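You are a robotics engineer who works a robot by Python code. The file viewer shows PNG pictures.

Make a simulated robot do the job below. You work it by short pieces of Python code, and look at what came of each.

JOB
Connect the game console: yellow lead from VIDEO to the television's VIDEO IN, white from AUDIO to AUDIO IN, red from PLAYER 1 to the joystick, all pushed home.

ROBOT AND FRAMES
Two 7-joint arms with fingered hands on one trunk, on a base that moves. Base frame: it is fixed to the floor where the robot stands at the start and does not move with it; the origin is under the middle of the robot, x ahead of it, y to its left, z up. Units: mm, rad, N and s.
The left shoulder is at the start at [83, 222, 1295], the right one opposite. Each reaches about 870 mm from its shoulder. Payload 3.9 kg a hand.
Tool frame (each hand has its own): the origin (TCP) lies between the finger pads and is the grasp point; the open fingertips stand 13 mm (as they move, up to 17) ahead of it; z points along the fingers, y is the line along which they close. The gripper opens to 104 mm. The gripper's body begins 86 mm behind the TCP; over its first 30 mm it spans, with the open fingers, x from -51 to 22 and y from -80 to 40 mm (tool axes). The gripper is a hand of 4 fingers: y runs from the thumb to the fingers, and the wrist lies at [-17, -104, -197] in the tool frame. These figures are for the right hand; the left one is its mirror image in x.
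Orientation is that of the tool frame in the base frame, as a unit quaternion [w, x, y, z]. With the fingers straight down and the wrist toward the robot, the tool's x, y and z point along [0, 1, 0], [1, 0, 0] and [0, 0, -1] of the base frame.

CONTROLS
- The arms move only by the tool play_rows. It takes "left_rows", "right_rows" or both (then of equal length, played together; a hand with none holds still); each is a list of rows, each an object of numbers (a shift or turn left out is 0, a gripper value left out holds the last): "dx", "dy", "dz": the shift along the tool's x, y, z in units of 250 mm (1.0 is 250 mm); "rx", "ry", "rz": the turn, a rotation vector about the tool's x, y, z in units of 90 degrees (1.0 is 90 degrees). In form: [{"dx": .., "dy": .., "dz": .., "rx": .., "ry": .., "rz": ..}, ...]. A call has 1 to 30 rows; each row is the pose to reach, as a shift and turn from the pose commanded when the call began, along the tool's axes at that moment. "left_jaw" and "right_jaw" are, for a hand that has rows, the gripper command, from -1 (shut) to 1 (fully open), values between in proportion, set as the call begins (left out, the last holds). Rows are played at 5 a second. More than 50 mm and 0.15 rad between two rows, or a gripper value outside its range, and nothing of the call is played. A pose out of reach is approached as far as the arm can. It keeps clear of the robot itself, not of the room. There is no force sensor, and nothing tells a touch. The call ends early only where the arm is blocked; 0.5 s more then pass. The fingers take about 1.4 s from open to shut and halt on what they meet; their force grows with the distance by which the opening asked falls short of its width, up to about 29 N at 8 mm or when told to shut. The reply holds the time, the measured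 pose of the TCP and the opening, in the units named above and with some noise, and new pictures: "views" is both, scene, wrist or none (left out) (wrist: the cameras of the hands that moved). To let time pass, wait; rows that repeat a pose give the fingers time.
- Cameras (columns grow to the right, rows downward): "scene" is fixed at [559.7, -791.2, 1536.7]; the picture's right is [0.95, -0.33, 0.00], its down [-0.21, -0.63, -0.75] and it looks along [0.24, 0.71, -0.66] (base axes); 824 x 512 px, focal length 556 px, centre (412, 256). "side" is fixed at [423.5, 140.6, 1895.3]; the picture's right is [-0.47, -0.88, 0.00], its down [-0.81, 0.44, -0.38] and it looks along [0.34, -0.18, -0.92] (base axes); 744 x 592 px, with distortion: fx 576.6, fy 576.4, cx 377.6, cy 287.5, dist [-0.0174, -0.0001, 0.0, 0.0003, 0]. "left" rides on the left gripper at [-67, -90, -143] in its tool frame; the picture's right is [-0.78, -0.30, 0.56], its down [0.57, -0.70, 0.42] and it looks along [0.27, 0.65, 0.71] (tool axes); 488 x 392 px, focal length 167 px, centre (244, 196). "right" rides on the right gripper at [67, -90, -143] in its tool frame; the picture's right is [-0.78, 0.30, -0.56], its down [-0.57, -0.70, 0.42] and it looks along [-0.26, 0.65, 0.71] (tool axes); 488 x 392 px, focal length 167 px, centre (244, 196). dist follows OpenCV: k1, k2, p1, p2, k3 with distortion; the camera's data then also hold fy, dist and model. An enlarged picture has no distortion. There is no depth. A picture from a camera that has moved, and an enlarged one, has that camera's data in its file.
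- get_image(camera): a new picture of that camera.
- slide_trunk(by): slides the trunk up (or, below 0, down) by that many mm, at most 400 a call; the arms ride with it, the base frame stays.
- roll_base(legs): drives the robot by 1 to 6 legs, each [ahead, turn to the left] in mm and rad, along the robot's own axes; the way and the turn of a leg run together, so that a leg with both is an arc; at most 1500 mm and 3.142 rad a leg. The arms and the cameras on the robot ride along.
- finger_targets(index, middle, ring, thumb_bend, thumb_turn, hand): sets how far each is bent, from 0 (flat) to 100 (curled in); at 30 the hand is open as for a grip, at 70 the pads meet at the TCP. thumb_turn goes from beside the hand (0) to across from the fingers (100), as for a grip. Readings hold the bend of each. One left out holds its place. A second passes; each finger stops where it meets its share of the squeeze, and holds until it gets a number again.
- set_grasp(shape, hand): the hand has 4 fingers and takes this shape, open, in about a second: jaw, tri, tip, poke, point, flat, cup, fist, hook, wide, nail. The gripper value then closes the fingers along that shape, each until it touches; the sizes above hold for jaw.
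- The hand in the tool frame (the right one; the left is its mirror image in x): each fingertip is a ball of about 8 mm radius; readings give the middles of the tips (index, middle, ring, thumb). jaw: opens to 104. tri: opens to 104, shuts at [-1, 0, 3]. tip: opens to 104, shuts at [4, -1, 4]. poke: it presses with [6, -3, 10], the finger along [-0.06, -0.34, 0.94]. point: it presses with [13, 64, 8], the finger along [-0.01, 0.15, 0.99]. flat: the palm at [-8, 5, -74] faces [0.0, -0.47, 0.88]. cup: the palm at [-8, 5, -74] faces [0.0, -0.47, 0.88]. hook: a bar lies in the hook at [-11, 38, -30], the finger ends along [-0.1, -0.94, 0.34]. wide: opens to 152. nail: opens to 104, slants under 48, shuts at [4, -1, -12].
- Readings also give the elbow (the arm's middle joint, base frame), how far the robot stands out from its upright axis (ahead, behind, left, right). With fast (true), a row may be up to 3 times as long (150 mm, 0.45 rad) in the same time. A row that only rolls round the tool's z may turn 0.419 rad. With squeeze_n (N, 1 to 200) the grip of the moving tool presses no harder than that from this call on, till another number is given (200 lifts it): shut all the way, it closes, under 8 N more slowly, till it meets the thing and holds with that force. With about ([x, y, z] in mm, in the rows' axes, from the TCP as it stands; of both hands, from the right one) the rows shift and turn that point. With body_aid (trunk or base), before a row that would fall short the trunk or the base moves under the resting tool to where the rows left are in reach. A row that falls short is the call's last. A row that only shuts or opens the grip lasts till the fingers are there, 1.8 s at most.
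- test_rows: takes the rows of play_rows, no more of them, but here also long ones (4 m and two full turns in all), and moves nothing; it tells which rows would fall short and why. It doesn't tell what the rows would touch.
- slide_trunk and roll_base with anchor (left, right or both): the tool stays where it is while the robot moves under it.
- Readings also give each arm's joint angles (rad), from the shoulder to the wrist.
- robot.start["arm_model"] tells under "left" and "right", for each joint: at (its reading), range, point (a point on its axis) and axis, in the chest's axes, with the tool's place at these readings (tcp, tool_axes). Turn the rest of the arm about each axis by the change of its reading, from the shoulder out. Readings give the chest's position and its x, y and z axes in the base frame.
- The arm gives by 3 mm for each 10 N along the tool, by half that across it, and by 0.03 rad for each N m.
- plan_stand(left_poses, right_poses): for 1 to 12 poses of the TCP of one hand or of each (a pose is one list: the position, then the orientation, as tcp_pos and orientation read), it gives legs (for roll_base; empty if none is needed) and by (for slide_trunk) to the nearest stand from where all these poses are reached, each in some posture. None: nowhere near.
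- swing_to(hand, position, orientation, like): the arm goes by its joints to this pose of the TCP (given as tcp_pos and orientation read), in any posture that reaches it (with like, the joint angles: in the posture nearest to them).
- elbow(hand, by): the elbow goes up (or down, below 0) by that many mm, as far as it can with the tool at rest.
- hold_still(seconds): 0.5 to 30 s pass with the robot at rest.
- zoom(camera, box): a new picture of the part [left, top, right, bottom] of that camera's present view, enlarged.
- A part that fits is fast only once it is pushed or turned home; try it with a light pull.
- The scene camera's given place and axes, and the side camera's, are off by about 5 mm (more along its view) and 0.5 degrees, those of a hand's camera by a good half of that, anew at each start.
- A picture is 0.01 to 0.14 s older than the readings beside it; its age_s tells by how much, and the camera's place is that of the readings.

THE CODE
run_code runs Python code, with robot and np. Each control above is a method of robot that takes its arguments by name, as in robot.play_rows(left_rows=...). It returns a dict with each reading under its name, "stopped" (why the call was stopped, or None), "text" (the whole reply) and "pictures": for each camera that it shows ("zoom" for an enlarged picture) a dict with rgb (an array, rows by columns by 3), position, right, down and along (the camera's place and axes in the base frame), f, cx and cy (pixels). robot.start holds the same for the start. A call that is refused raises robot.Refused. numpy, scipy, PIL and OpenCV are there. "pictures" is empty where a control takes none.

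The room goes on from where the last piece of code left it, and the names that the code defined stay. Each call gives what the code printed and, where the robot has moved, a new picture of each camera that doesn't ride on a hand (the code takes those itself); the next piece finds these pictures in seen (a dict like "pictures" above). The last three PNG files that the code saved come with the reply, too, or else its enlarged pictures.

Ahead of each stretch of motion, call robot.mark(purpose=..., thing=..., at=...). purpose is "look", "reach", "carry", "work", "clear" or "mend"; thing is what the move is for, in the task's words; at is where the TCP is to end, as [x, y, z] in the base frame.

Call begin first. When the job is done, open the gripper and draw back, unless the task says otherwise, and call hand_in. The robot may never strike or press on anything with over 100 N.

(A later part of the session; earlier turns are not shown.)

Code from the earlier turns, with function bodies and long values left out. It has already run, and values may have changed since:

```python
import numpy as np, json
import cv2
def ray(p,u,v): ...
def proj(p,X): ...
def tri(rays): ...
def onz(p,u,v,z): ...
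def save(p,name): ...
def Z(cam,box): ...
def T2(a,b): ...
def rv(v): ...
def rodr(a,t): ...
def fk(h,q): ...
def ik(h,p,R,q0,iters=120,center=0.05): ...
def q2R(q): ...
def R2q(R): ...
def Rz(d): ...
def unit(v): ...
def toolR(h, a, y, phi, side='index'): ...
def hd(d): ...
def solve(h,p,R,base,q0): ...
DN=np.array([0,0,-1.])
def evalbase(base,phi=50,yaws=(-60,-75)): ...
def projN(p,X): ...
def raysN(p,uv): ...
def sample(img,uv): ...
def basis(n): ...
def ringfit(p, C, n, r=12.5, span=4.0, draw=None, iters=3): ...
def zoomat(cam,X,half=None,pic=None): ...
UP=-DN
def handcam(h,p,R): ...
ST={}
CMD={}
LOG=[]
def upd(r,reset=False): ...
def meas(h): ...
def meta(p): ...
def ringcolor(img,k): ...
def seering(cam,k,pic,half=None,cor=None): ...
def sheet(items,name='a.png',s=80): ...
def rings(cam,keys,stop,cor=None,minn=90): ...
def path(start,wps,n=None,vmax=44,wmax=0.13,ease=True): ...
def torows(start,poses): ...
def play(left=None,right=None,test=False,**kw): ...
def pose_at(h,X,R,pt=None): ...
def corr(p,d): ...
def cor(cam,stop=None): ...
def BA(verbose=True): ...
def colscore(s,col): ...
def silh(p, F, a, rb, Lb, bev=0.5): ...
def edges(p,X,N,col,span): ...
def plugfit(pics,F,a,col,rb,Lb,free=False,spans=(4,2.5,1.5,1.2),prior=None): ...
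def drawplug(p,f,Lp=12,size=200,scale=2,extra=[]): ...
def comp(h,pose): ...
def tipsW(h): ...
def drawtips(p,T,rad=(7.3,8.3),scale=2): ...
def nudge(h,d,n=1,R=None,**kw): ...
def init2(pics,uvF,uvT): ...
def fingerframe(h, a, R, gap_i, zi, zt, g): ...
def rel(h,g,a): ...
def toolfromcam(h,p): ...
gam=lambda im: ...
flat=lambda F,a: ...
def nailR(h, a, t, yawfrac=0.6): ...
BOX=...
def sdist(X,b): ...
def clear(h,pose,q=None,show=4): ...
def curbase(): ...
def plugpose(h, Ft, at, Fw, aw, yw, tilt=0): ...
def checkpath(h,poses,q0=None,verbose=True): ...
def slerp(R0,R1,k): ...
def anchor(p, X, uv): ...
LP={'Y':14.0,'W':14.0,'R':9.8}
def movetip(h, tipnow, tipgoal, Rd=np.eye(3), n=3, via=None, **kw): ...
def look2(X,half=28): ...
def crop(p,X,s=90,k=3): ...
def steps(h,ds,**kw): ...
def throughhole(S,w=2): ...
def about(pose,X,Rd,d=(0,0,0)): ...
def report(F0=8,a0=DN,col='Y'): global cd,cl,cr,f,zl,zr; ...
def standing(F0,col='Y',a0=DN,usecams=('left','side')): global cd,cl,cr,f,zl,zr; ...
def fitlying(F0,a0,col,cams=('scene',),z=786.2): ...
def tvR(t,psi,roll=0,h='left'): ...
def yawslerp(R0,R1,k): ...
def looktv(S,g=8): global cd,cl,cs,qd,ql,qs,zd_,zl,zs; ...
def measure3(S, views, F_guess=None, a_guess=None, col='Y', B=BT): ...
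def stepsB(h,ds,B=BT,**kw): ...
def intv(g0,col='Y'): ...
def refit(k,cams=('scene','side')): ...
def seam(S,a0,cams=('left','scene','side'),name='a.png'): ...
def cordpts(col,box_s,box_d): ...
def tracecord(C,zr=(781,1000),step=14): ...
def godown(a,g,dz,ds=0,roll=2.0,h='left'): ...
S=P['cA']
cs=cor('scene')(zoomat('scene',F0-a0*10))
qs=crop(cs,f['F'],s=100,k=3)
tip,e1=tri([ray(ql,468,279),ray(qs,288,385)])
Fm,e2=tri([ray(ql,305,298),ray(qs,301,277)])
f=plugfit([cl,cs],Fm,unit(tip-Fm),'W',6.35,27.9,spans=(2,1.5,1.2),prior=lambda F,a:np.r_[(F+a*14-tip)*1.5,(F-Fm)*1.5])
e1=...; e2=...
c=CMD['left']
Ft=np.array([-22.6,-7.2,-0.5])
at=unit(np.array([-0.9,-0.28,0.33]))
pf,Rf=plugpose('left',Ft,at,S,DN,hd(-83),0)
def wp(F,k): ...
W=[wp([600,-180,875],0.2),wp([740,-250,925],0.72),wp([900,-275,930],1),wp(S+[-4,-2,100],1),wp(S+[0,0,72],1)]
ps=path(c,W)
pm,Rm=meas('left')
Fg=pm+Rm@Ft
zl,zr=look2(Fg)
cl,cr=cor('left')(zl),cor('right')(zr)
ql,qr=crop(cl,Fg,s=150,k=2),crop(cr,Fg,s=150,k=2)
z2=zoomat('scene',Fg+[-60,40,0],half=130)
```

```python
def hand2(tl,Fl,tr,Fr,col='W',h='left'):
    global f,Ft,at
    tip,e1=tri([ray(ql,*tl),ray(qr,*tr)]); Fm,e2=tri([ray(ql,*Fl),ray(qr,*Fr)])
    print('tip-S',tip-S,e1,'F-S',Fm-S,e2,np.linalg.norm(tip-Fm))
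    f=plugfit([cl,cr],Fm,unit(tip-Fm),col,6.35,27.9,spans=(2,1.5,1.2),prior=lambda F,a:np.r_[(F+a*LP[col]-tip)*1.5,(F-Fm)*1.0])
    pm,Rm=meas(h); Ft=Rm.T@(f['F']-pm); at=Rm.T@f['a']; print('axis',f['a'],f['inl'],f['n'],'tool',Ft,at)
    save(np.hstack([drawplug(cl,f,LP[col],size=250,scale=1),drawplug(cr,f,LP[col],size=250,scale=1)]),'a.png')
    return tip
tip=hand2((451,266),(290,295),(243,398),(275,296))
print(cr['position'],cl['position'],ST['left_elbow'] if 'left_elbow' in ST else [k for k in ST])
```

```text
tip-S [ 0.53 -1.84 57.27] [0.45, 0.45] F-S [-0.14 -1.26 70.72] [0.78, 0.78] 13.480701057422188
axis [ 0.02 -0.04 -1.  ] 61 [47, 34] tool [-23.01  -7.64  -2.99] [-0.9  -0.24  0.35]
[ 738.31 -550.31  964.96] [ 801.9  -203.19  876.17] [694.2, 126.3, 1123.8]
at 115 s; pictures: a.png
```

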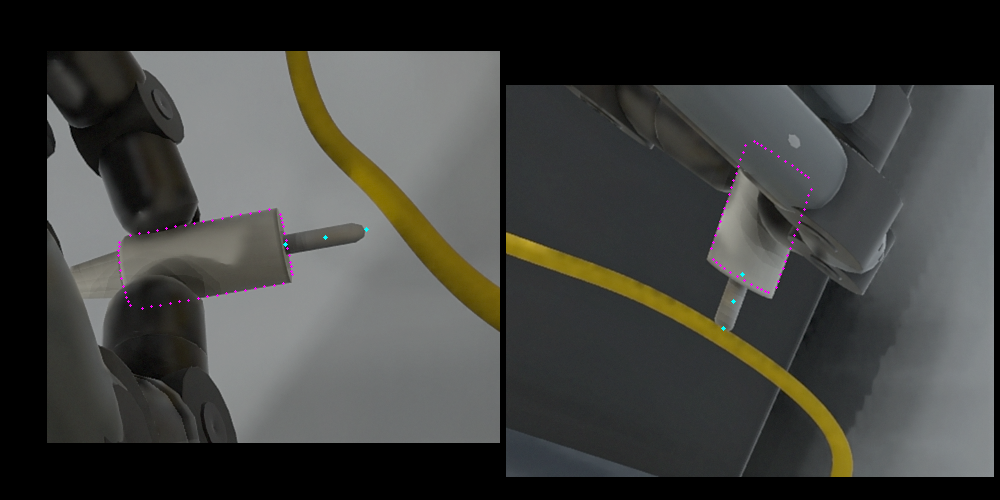

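```python
robot.mark(purpose='work',thing='white plug into the console AUDIO socket',at=(CMD['left'][0]+[0,0,-72]).tolist())
axC=unit(np.cross(CMD['left'][1][:,2],DN))   # positive turn leans the hand up at the wrist
print(axC, (rv(axC*0.03)@CMD['left'][1]@np.array([-67,-90,-143])-CMD['left'][1]@np.array([-67,-90,-143])))
r=steps('left',[[-0.2,0.5,-12],[-0.4,1.2,-28],[-0.5,1.8,-40]])
pm,Rm=meas('left'); Fg=pm+Rm@Ft
zl,zr=look2(Fg+[0,0,-8]); cl,cr=cor('left')(zl),cor('right')(zr)
ql,qr=crop(cl,Fg+[0,0,-12],s=190,k=1.5),crop(cr,Fg+[0,0,-12],s=190,k=1.5)
save(np.hstack([ql['rgb'],qr['rgb']]),'a.png')
z2=zoomat('scene',Fg+[-40,0,0],half=90); save(gam(z2['rgb']),'b.png')
```

```text
[-0.02  1.    0.  ] [-1.08 -0.02  4.96]
left t 116.3 rows 3 pos [ 973.4 -264.   874.6] err [ 2.96 -0.27 -0.87] rot err [ 0.05  0.14 -0.05] w 6.4 q [0.813, 0.466, -1.517, 0.977, -1.063, -0.799, 1.356]
at 116 s; pictures: scene, side, a.png, b.png
```

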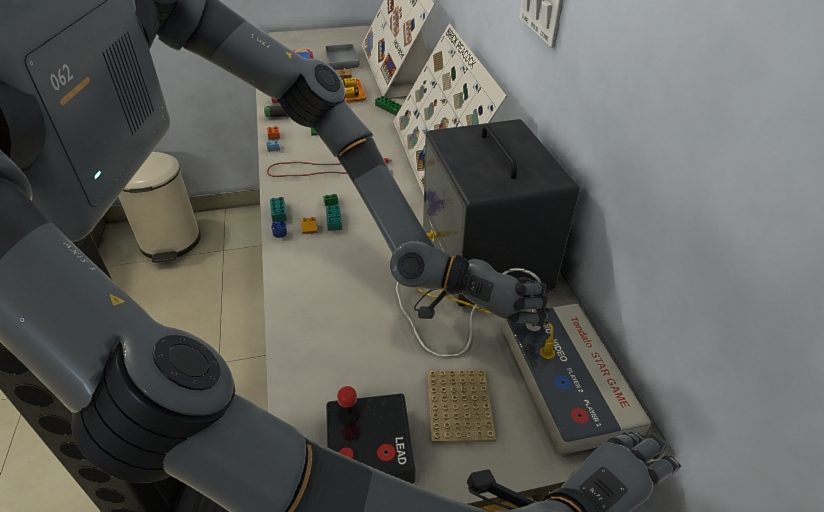

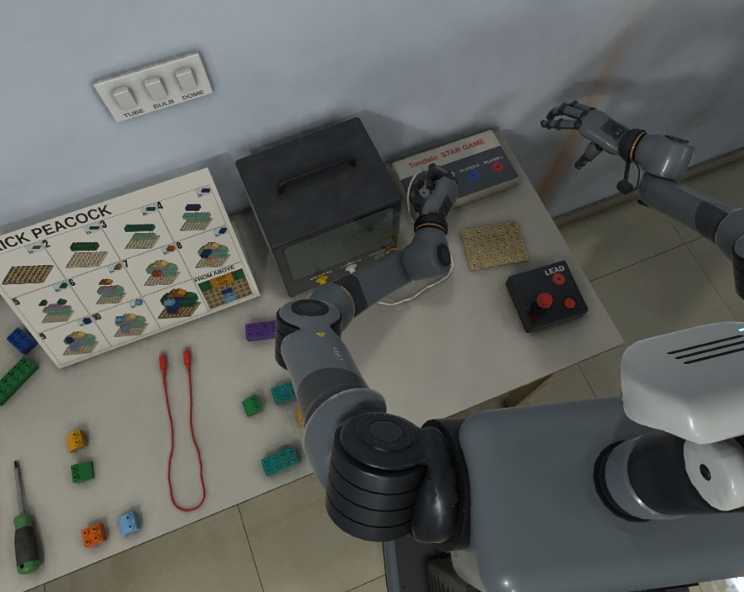

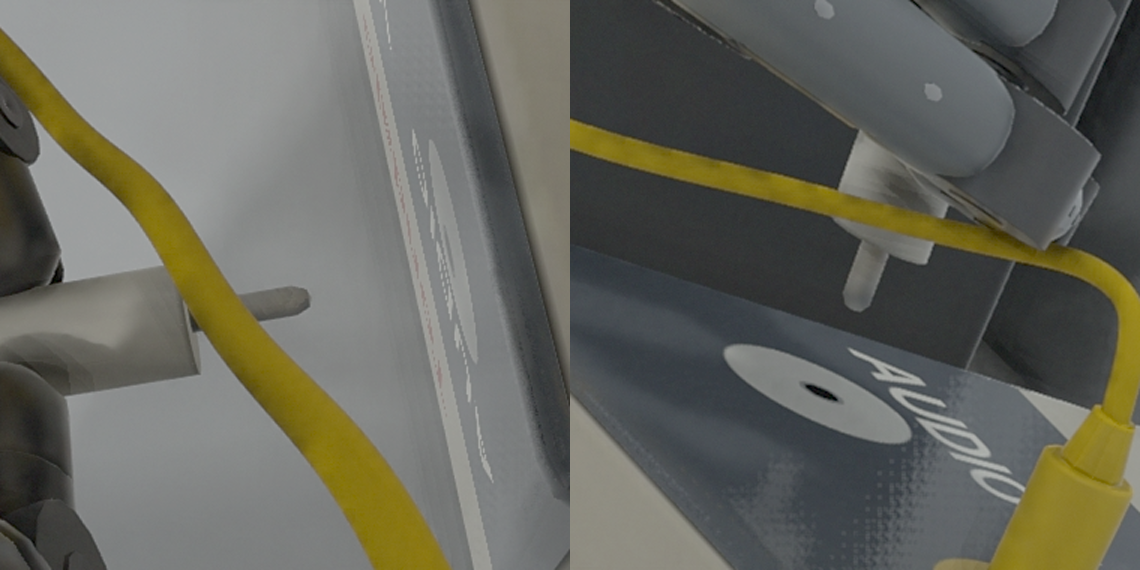

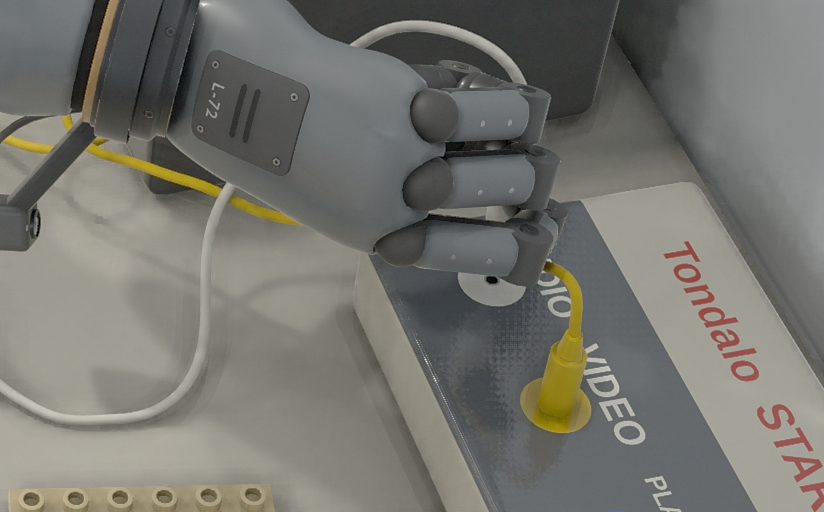

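```python
def tiphole(hl,tl,hr,tr):
    a_=anchor(ql,S,hl); b_=anchor(qr,S,hr); tip,e=tri([ray(a_,*tl),ray(b_,*tr)]); print('tip-S',tip-S,e, 'cam shifts',a_['position']-ql['position'],b_['position']-qr['position']); return tip
tip=tiphole((451,252),(310,298),(251,391),(285,310))
c=CMD['left']; d=S+[0,0,2.5]-tip
X=c[0]+(tip-meas('left')[0])
r=play(left=[about(c,X,rv(axC*np.radians(1.0*k)),d*k) for k in(0.55,1)])
def lookc(dz=8,s=190):
    global zl,zr,cl,cr,ql,qr
    X=S+[0,0,dz]; zl,zr=look2(X); cl,cr=cor('left')(zl),cor('right')(zr)
    ql,qr=crop(cl,X,s=135,k=2),crop(cr,X,s=135,k=2); save(np.hstack([ql['rgb'],qr['rgb']]),'a.png'); print('cams',cl['position'],cr['position'])
lookc()
```

```text
tip-S [ 1.71  2.07 15.8 ] [0.22, 0.22] cam shifts [-0.37 -0.68 -1.08] [ 0.43 -0.8  -0.92]
left t 117.1 rows 2 pos [ 971.6 -266.2  862.8] err [ 2.22 -0.41  0.8 ] rot err [-0.22  0.05 -0.05] w 6.2 q [0.81, 0.431, -1.527, 0.916, -1.08, -0.787, 1.403]
cams [ 801.58 -202.    825.23] [ 738.01 -550.01  965.36]
at 117 s; pictures: scene, side, a.png
```

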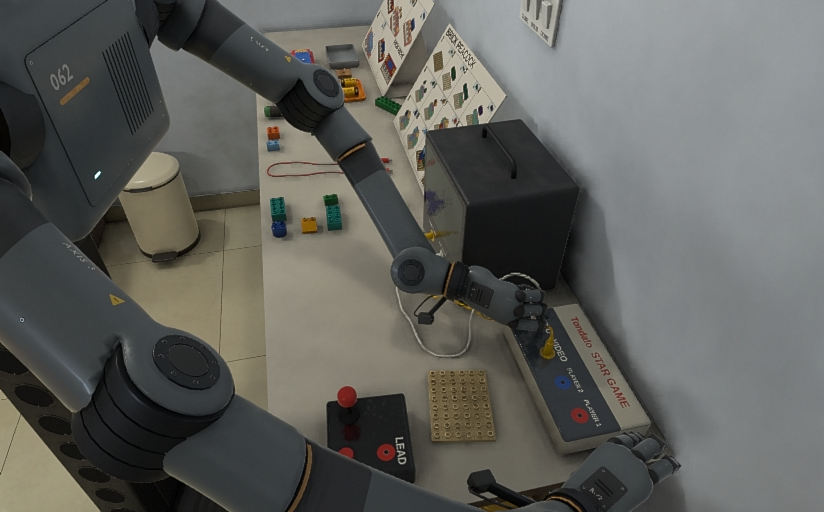

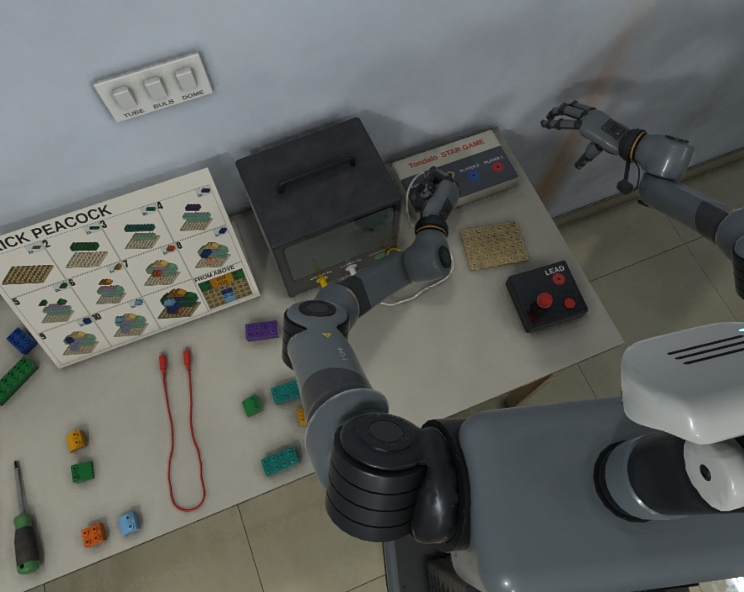

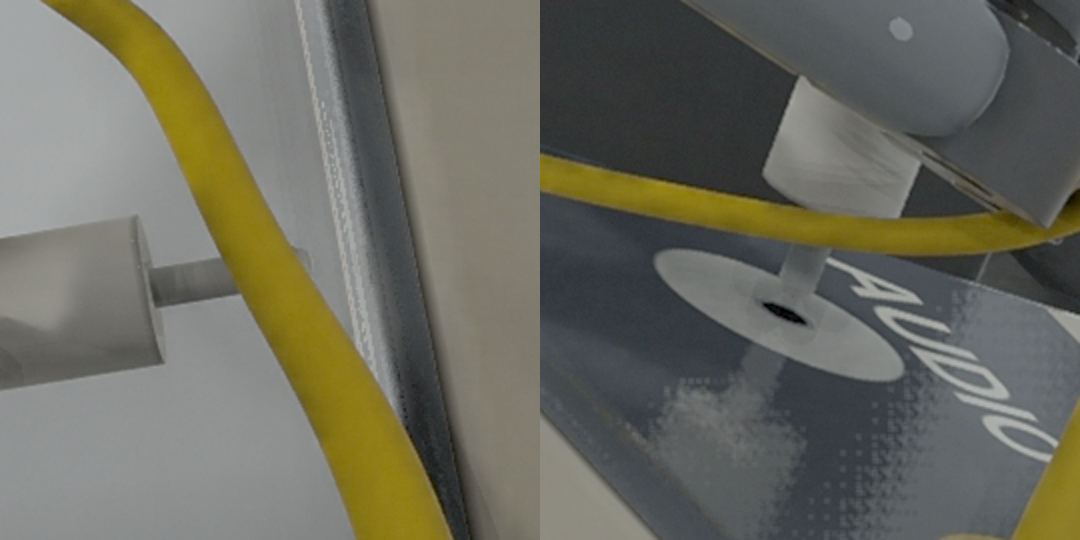

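```python
def dots(q,pts,col=(0,0,255)):
    im=q['rgb'].copy()
    for e in projN(q,np.array(pts)): cv2.circle(im,(int(e[0]),int(e[1])),1,col,-1)
    return im
def circ(S,r,n=16,a0=UP):
    u,v=basis(a0) if abs(a0[2])<0.9 else (np.array([1.,0,0]),np.array([0,1.,0]))
    return [S+r*(u*np.cos(t)+v*np.sin(t)) for t in np.linspace(0,2*np.pi,n,endpoint=False)]
zs=cor('scene')(zoomat('scene',S)); zd=cor('side')(zoomat('side',S))
qs=crop(zs,S,s=70,k=4); qd=crop(zd,S,s=70,k=4)
save(np.hstack([dots(qs,circ(S,12.5)),dots(qd,circ(S,12.5))]),'b.png')
zr=zoomat('right',S+[0,0,3],half=20); cr=cor('right')(zr); qr=crop(cr,S+[0,0,3],s=140,k=2)
zl=zoomat('left',S,half=35); cl=cor('left')(zl); ql=crop(cl,S,s=140,k=2)
save(np.hstack([dots(ql,circ(S,12.5)+[S]),qr['rgb']]),'a.png')
```

```text
at 117 s; pictures: b.png, a.png
```

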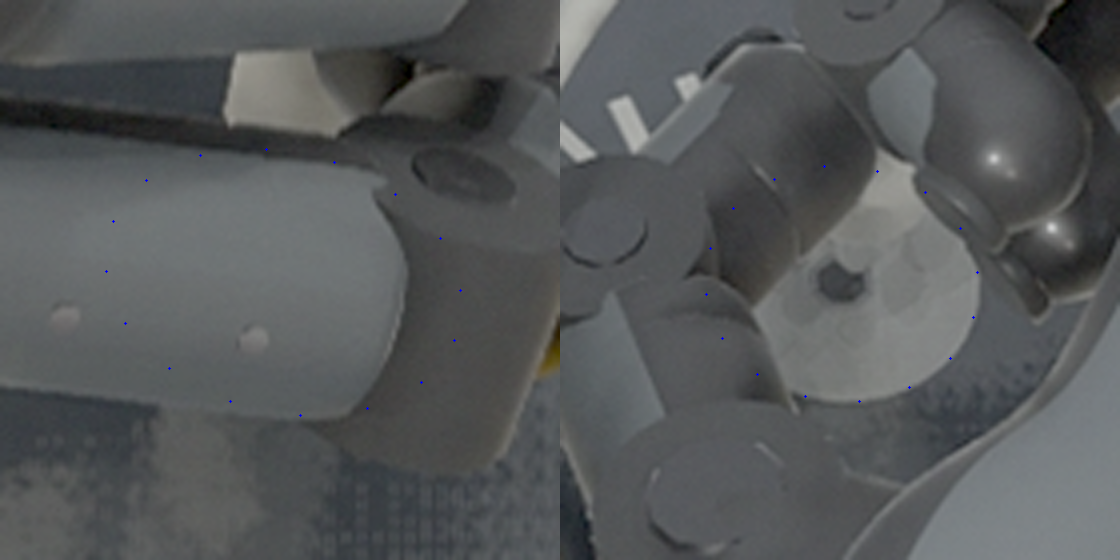

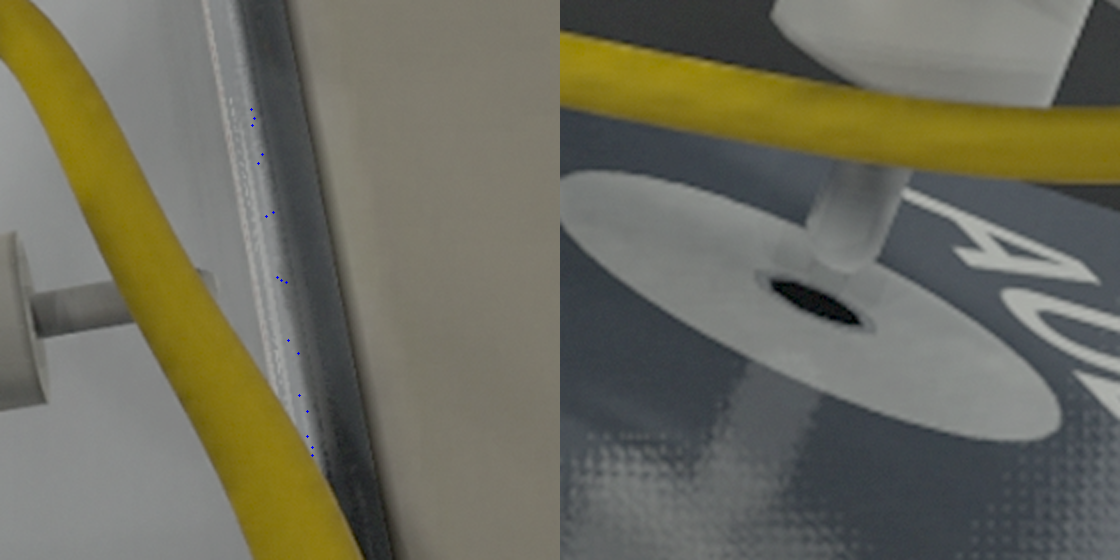

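```python
a_=anchor(qd,S,(281.5,281)); b_=anchor(qr,S,(257,303))
print(tri([ray(a_,293,257),ray(b_,284,242)])[0]-S, tri([ray(a_,293,257),ray(b_,284,242)])[1])
print(tri([ray(a_,290,264),ray(b_,277,262)])[0]-S)
print('left ray at x:', [ (lambda o,d:(o+d*(S[0]-o[0])/d[0]-S))(*ray(ql,*uv)) for uv in[(222,287),(40,314)]])
for dz in(2,3,4): print(dz, projN(a_,S+[0,0,dz]),projN(b_,S+[0,0,dz]))
q=crop(zd,S,s=25,k=12); g_=q['rgb'].astype(float).mean(2); lo,hi=np.percentile(g_,[15,99]); save(np.dstack([np.clip((g_-lo)/(hi-lo)*255,0,255).astype(np.uint8)]*3),'a.png')
```

```text
[-0.49 -0.49  4.8 ] [0.2, 0.2]
[-0.31 -0.41  3.3 ]
left ray at x: [array([ 0.  , -0.11,  4.27]), array([ 0.  ,  0.  , 17.67])]
2 [[283.22 269.31]] [[267.87 276.54]]
3 [[284.08 263.46]] [[273.32 263.26]]
4 [[284.95 257.59]] [[278.78 249.96]]
at 117 s; pictures: a.png
```

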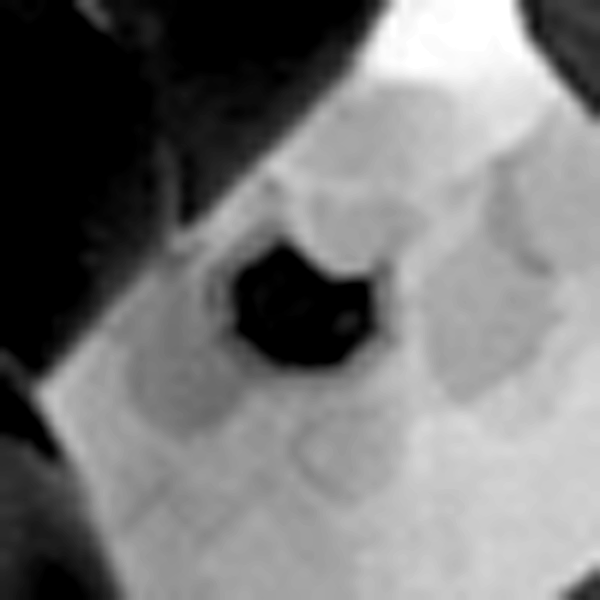

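```python
r=steps('left',[[0.35,0.55,-1.5],[0.35,0.55,-4.2],[0.35,0.55,-6.6]])
def lookc(dz=8):
    global zl,zr,cl,cr,ql,qr,zd,qd
    X=S+[0,0,dz]; zl,zr=look2(X+[0,0,6]); cl,cr=cor('left')(zl),cor('right')(zr); zd=cor('side')(zoomat('side',X))
    ql,qr,qd=crop(cl,X+[0,0,6],s=180,k=1.5),crop(cr,X,s=135,k=2),crop(zd,X,s=90,k=3); save(np.hstack([ql['rgb'],qr['rgb'],qd['rgb']]),'a.png'); print('cams',cl['position'],cr['position'])
def standfit(h0,col='W',h='left',use='lr'):
    global f
    pics=[{'l':cl,'r':cr,'d':zd}[k] for k in use]; best=None
    for hh in(h0-3,h0,h0+3):
        try: f=plugfit(pics,S+[0,0,hh],DN,col,6.35,27.9,spans=(3,2,1.5,1.2),prior=throughhole(S,0.3))
        except Exception: continue
        if best is None or f['inl']>best['inl']: best=f
    f=best; pm,Rm=meas(h); print('F-S',f['F']-S,'axis',f['a'],f['inl'],f['n'],'tool',Rm.T@(f['F']-pm),Rm.T@f['a'],'tips-S',tipsW(h)[[0,3]]-S)
    save(np.hstack([drawplug(p,f,LP[col],size=230,scale=1) for p in pics]),'b.png')
lookc(); standfit(11)
```

```text
left t 118.0 rows 3 pos [ 972.4 -266.1  856.7] err [ 2.67 -0.86  1.3 ] rot err [-0.21 -0.11 -0.03] w 4.5 q [0.81, 0.415, -1.532, 0.885, -1.096, -0.787, 1.429]
cams [ 801.68 -201.9   818.92] [ 737.91 -550.71  965.46]
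F-S [ 1.14  2.03 13.53] axis [-0.    0.03 -1.  ] 57 [44, 24] tool [-21.63  -9.71  -0.5 ] [-0.89 -0.31  0.34] tips-S [[ -2.51 -10.62  33.74]
 [ -3.42  12.72  37.02]]
at 118 s; pictures: scene, side, a.png, b.png
```

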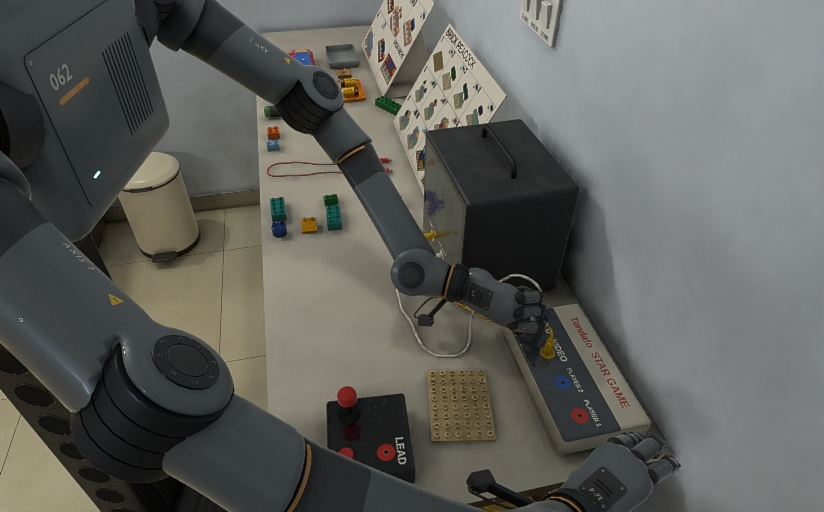

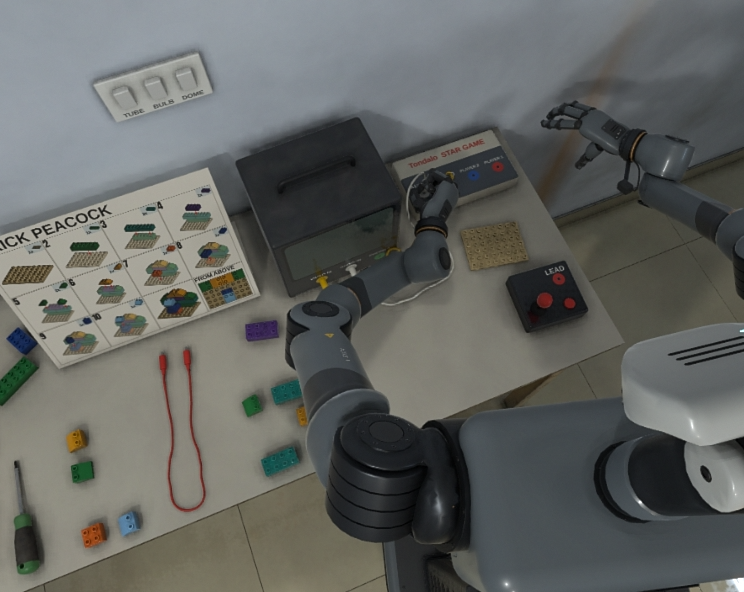

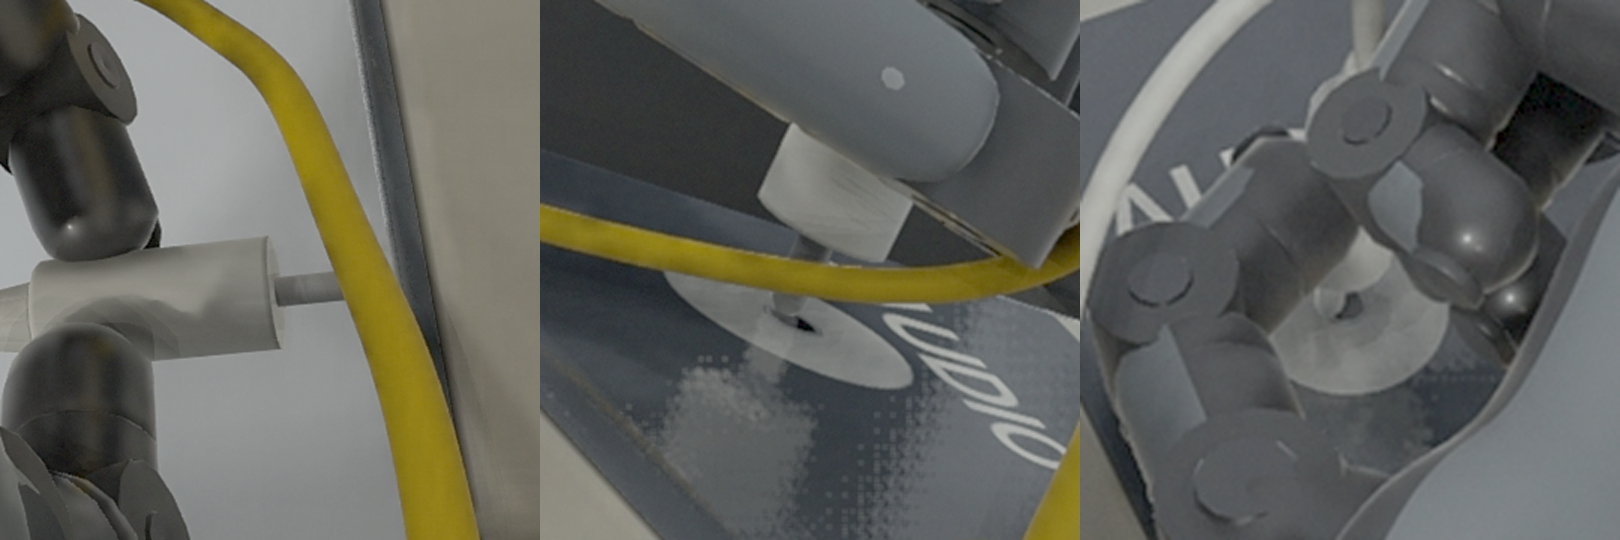

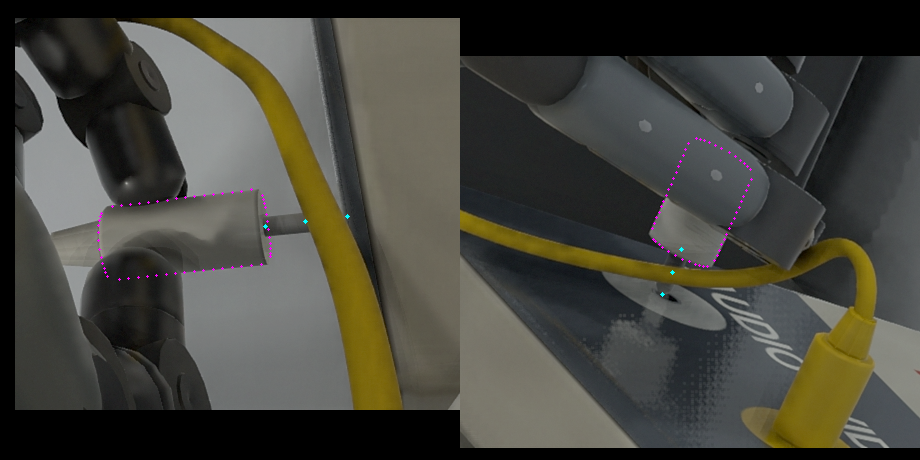

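```python
robot.mark(purpose='mend',thing='white pin landed on the rim of AUDIO',at=(CMD['left'][0]+[0,-1,4]).tolist())
r=steps('left',[[0,0,2.5],[0,-0.9,4.2]])
def lookt(dz=2):
    global zl,zr,cl,cr,ql,qr,zd,qd
    zr=zoomat('right',S+[0,0,dz],half=20); cr=cor('right')(zr); qr=crop(cr,S+[0,0,dz],s=140,k=2)
    zd=cor('side')(zoomat('side',S)); qd=crop(zd,S,s=35,k=8)
    zl=zoomat('left',S+[0,0,14],half=41); cl=cor('left')(zl); ql=crop(cl,S+[0,0,14],s=187,k=1.5)
    g_=qd['rgb'].astype(float).mean(2); lo,hi=np.percentile(g_,[15,99.5]); e=np.dstack([np.clip((g_-lo)/(hi-lo)*255,0,255).astype(np.uint8)]*3)
    save(np.hstack([qr['rgb'],e,ql['rgb'][:560]]),'a.png')
lookt()
```

```text
left t 118.9 rows 2 pos [ 971.  -267.3  859.5] err [ 1.27 -1.16 -0.1 ] rot err [-0.12  0.13 -0.  ] w 4.4 q [0.808, 0.422, -1.527, 0.902, -1.087, -0.785, 1.41]
at 119 s; pictures: scene, side, a.png
```

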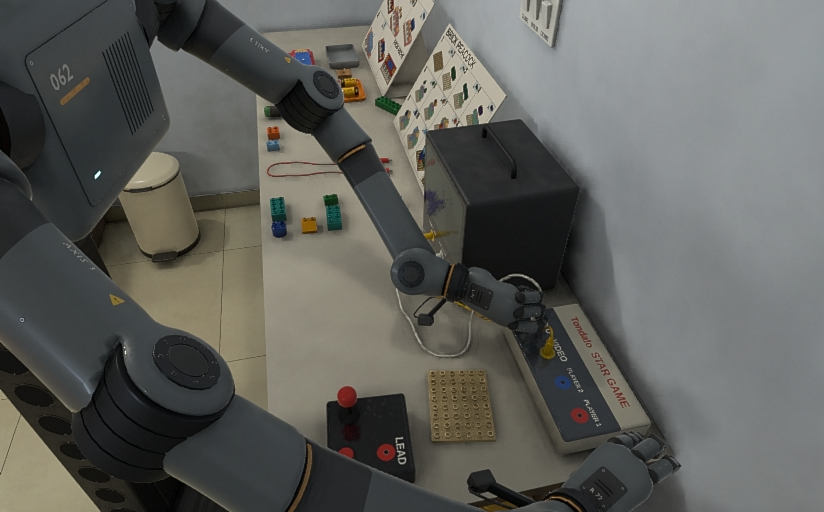

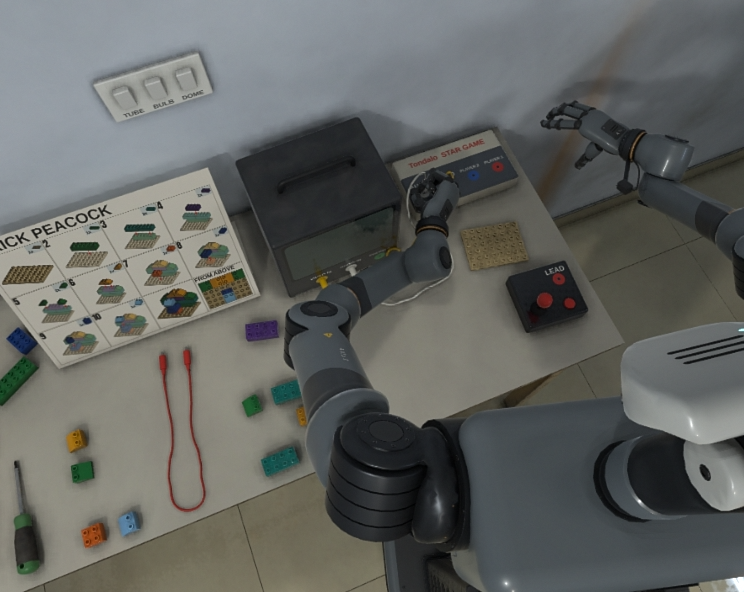

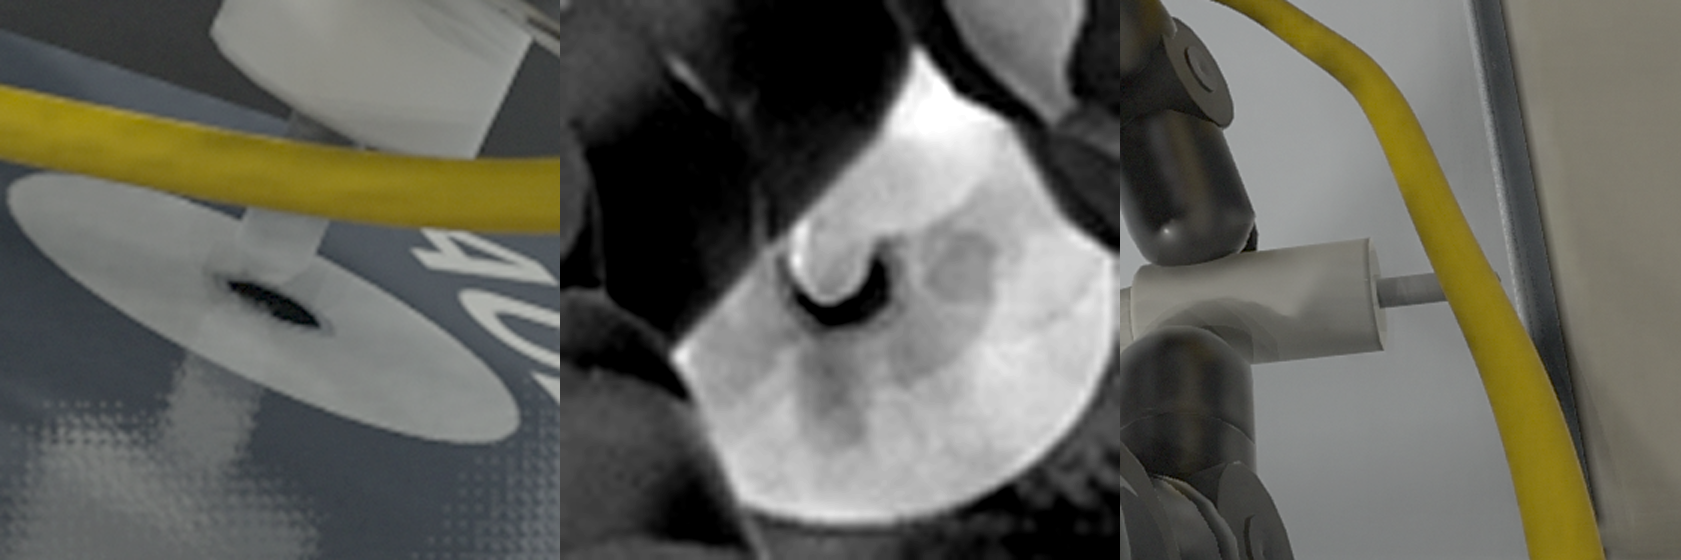

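```python
a_=anchor(qd,S,(282,281)); b_=anchor(qr,S,(272,303))
for td,tr in[((269,262),(273,246)),((268,270),(263,272))]:
    X,e=tri([ray(a_,*td),ray(b_,*tr)]); print(X-S,e)
for dz in(1,2,3,4): print(dz, projN(a_,S+[0,0,dz]),projN(b_,S+[0,0,dz]))
print(projN(a_,np.array([S+[1,0,0],S+[0,1,0]])),projN(b_,np.array([S+[1,0,0],S+[0,1,0]])))
```

```text
[-0.36  1.19  3.29] [0.13, 0.13]
[-0.18  0.97  1.56] [0.19, 0.19]
1 [[283.72 269.32]] [[277.41 289.79]]
2 [[285.44 257.63]] [[282.84 276.54]]
3 [[287.16 245.91]] [[288.27 263.27]]
4 [[288.89 234.18]] [[293.72 249.97]]
[[271.13 264.34]
 [263.01 289.82]] [[289.22 307.16]
 [261.11 293.11]]
at 119 s; pictures: none, as the robot has not moved
```

```python
robot.mark(purpose='work',thing='white plug into the console AUDIO socket',at=(CMD['left'][0]+[0,-1,-16]).tolist())
r=steps('left',[[0.2,-1.3,-1.6]])
lookt()
```

```text
left t 119.4 rows 1 pos [ 972.2 -267.   857.1] err [ 2.27  0.44 -0.9 ] rot err [-0.13  0.07  0.01] w 4.3 q [0.81, 0.412, -1.531, 0.883, -1.093, -0.784, 1.422]
at 119 s; pictures: scene, side, a.png
```

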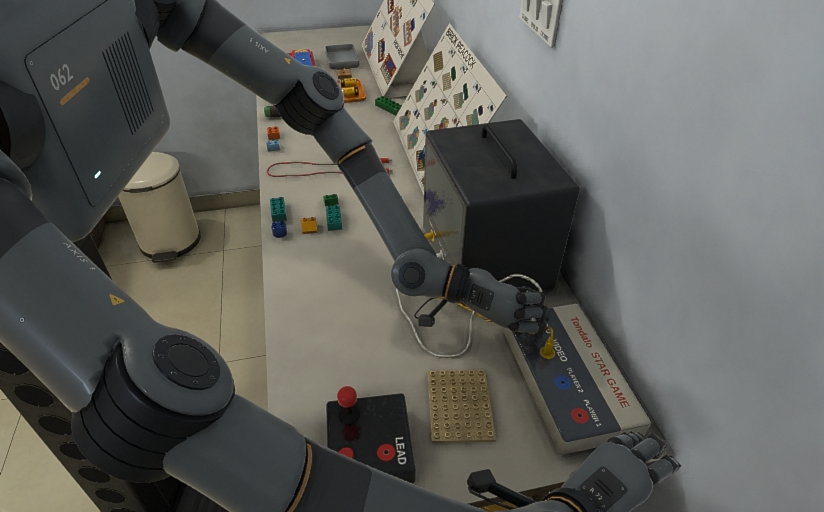

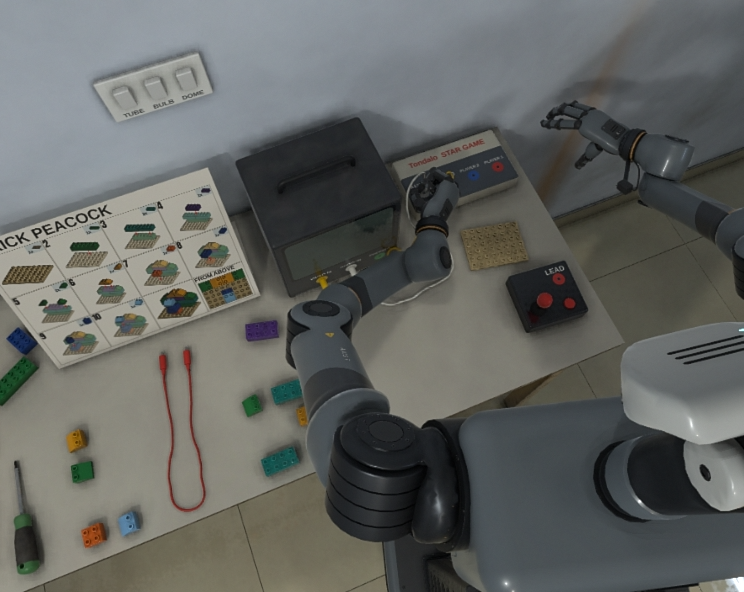

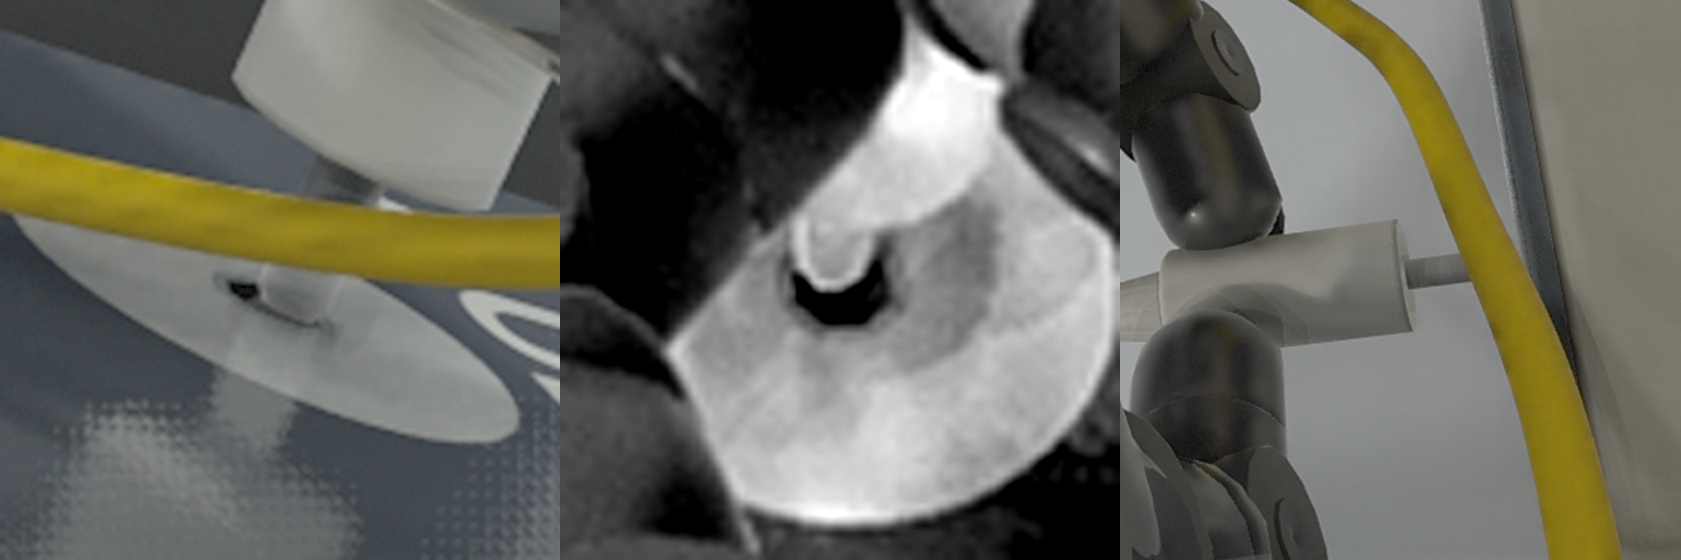

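```python
r=steps('left',[[-0.9,0,-0.3],[-0.9,0,-3.4]])
lookt()
```

```text
left t 120.3 rows 2 pos [ 970.2 -270.3  856.1] err [ 1.17 -2.86  1.5 ] rot err [-0.22  0.05 -0.05] w 4.4 q [0.808, 0.403, -1.532, 0.871, -1.098, -0.785, 1.429]
at 120 s; pictures: scene, side, a.png
```

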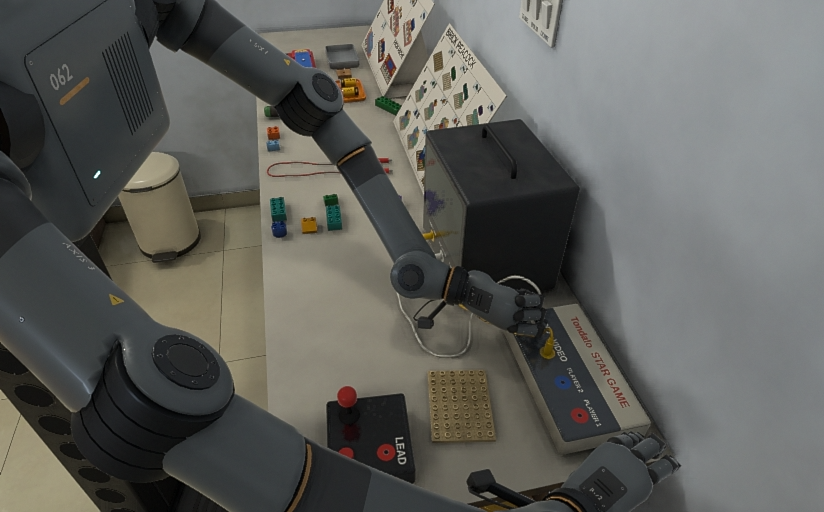

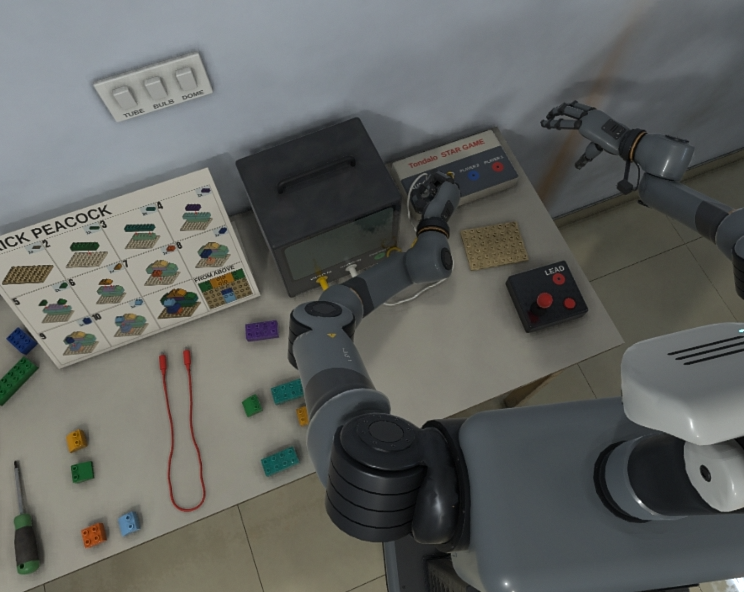

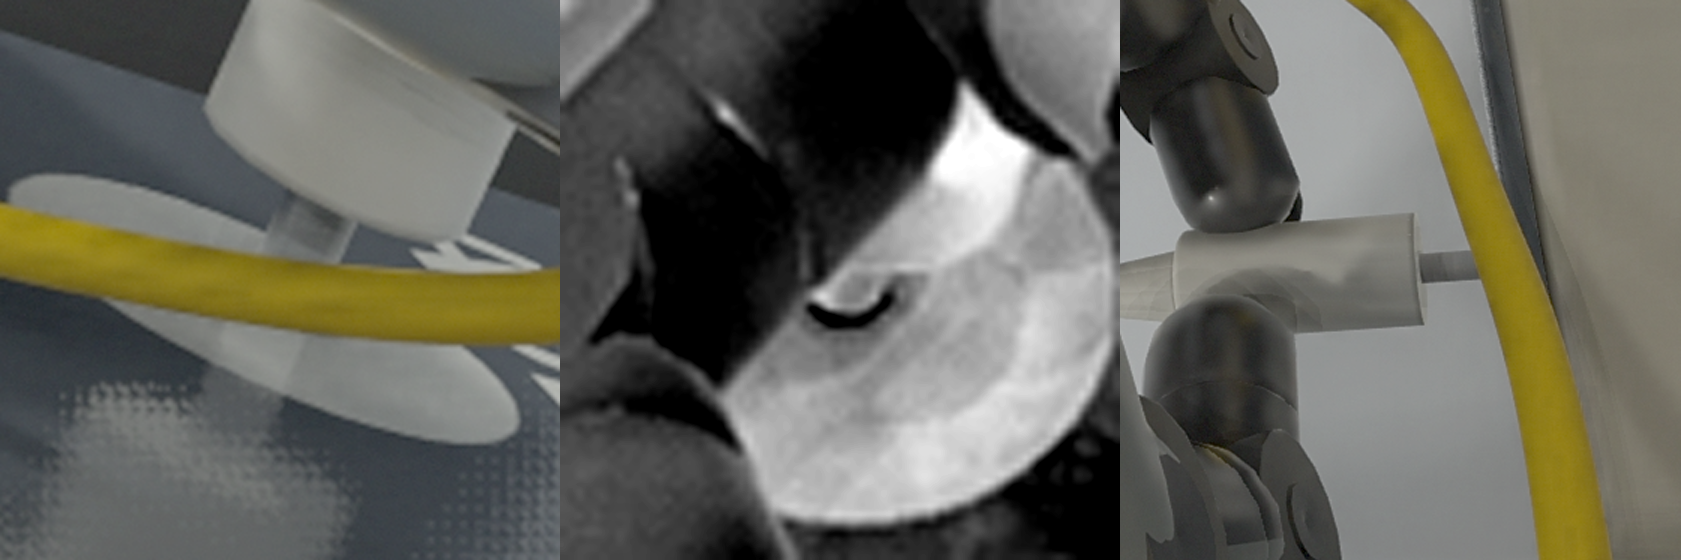

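```python
lookc(); standfit(11)
print(ST['left_finger bends'] if 'left_finger bends' in ST else [k for k in ST if k.startswith('left')])
```

```text
cams [ 798.78 -205.6   817.43] [ 737.71 -551.11  964.66]
F-S [-0.1  -1.65 11.39] axis [ 0.09 -0.01 -1.  ] 45 [46, 23] tool [-22.53 -10.52   1.02] [-0.86 -0.26  0.43] tips-S [[ -4.21 -13.93  33.13]
 [ -6.08   8.79  37.2 ]]
['left_tcp_pos', 'left_orientation', 'left_width', 'left_shape', 'left_bend', 'left_fingertips', 'left_joint angles', 'left_elbow', "left joints allow a turn about the tool's z of"]
at 120 s; pictures: a.png, b.png
```

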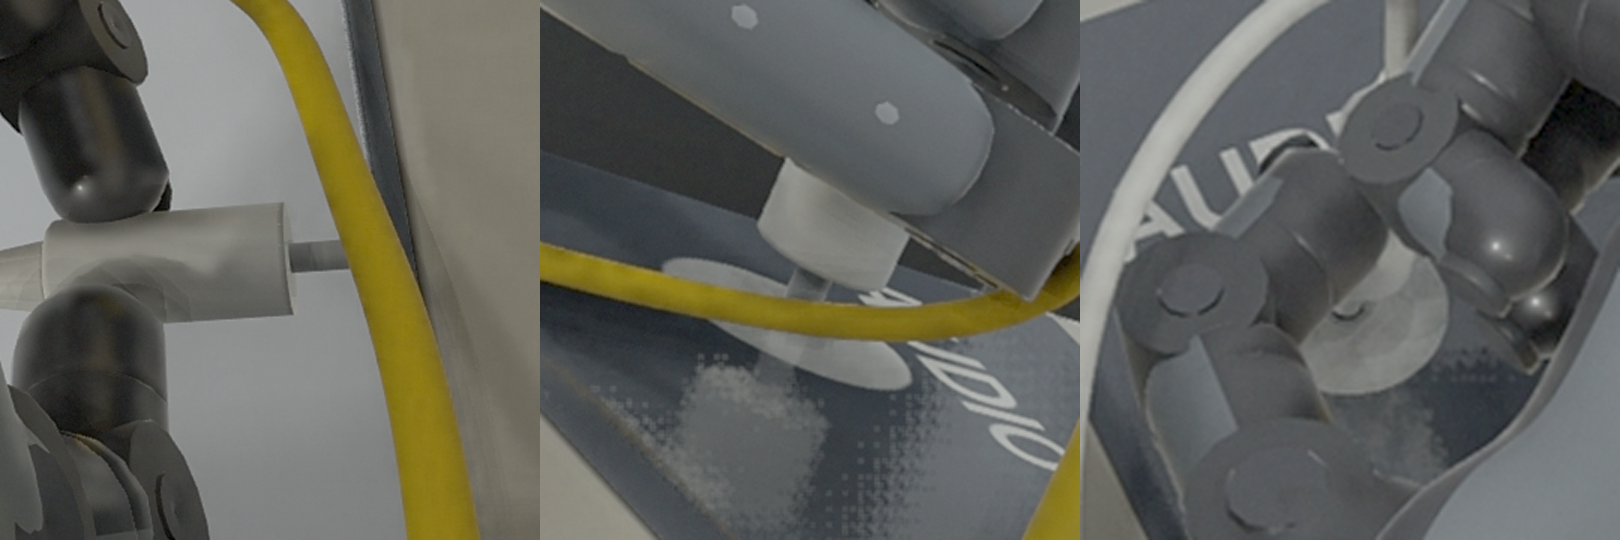

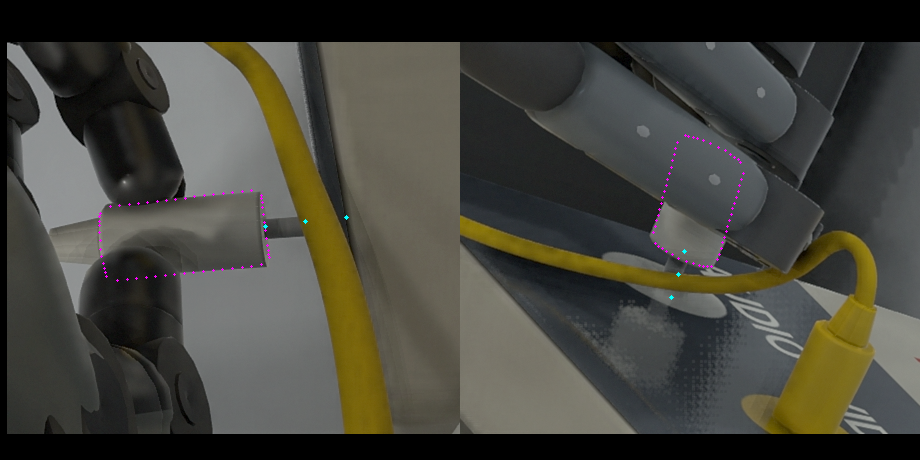

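```python
def axis_from_lines(L):
    N=[unit(np.cross(ray(q,*p1)[1],ray(q,*p2)[1])) for q,p1,p2 in L]
    v=np.linalg.svd(np.array(N))[2][-1]; return v*np.sign(-v[2])
print(axis_from_lines([(ql,(175,211),(285,204)),(ql,(168,322),(293,315)),(qr,(218,228),(246,160)),(qr,(352,281),(367,237))]))
X,e=tri([ray(ql,290,259),ray(qr,285.5,258)]); print(X-S,e)
```

```text
[ 0.07  0.05 -1.  ]
[-0.07 -1.25 11.3 ] [0.34, 0.34]
at 120 s; pictures: none, as the robot has not moved
```

```python
r=steps('left',[[1.0,1.3,0],[1.2,1.8,-0.8],[1.4,2.6,-3.5],[1.6,3.6,-6.5]],left_jaw=-1,squeeze_n=22)
lookc(); standfit(6)
```

```text
left t 121.4 rows 4 pos [ 972.6 -267.   849.1] err [ 1.97 -3.16  1.  ] rot err [-0.36 -0.05 -0.01] w 2.5 q [0.806, 0.394, -1.539, 0.843, -1.119, -0.785, 1.464]
cams [ 802.07 -203.7   811.64] [ 736.31 -551.61  966.26]
F-S [-0.86  0.05  5.75] axis [-0.02  0.   -1.  ] 43 [46, 21] tool [-22.81  -9.05  -2.49] [-0.9  -0.29  0.32] tips-S [[ -2.45 -11.95  26.93]
 [ -2.97  10.96  30.61]]
at 121 s; pictures: scene, side, a.png, b.png
```

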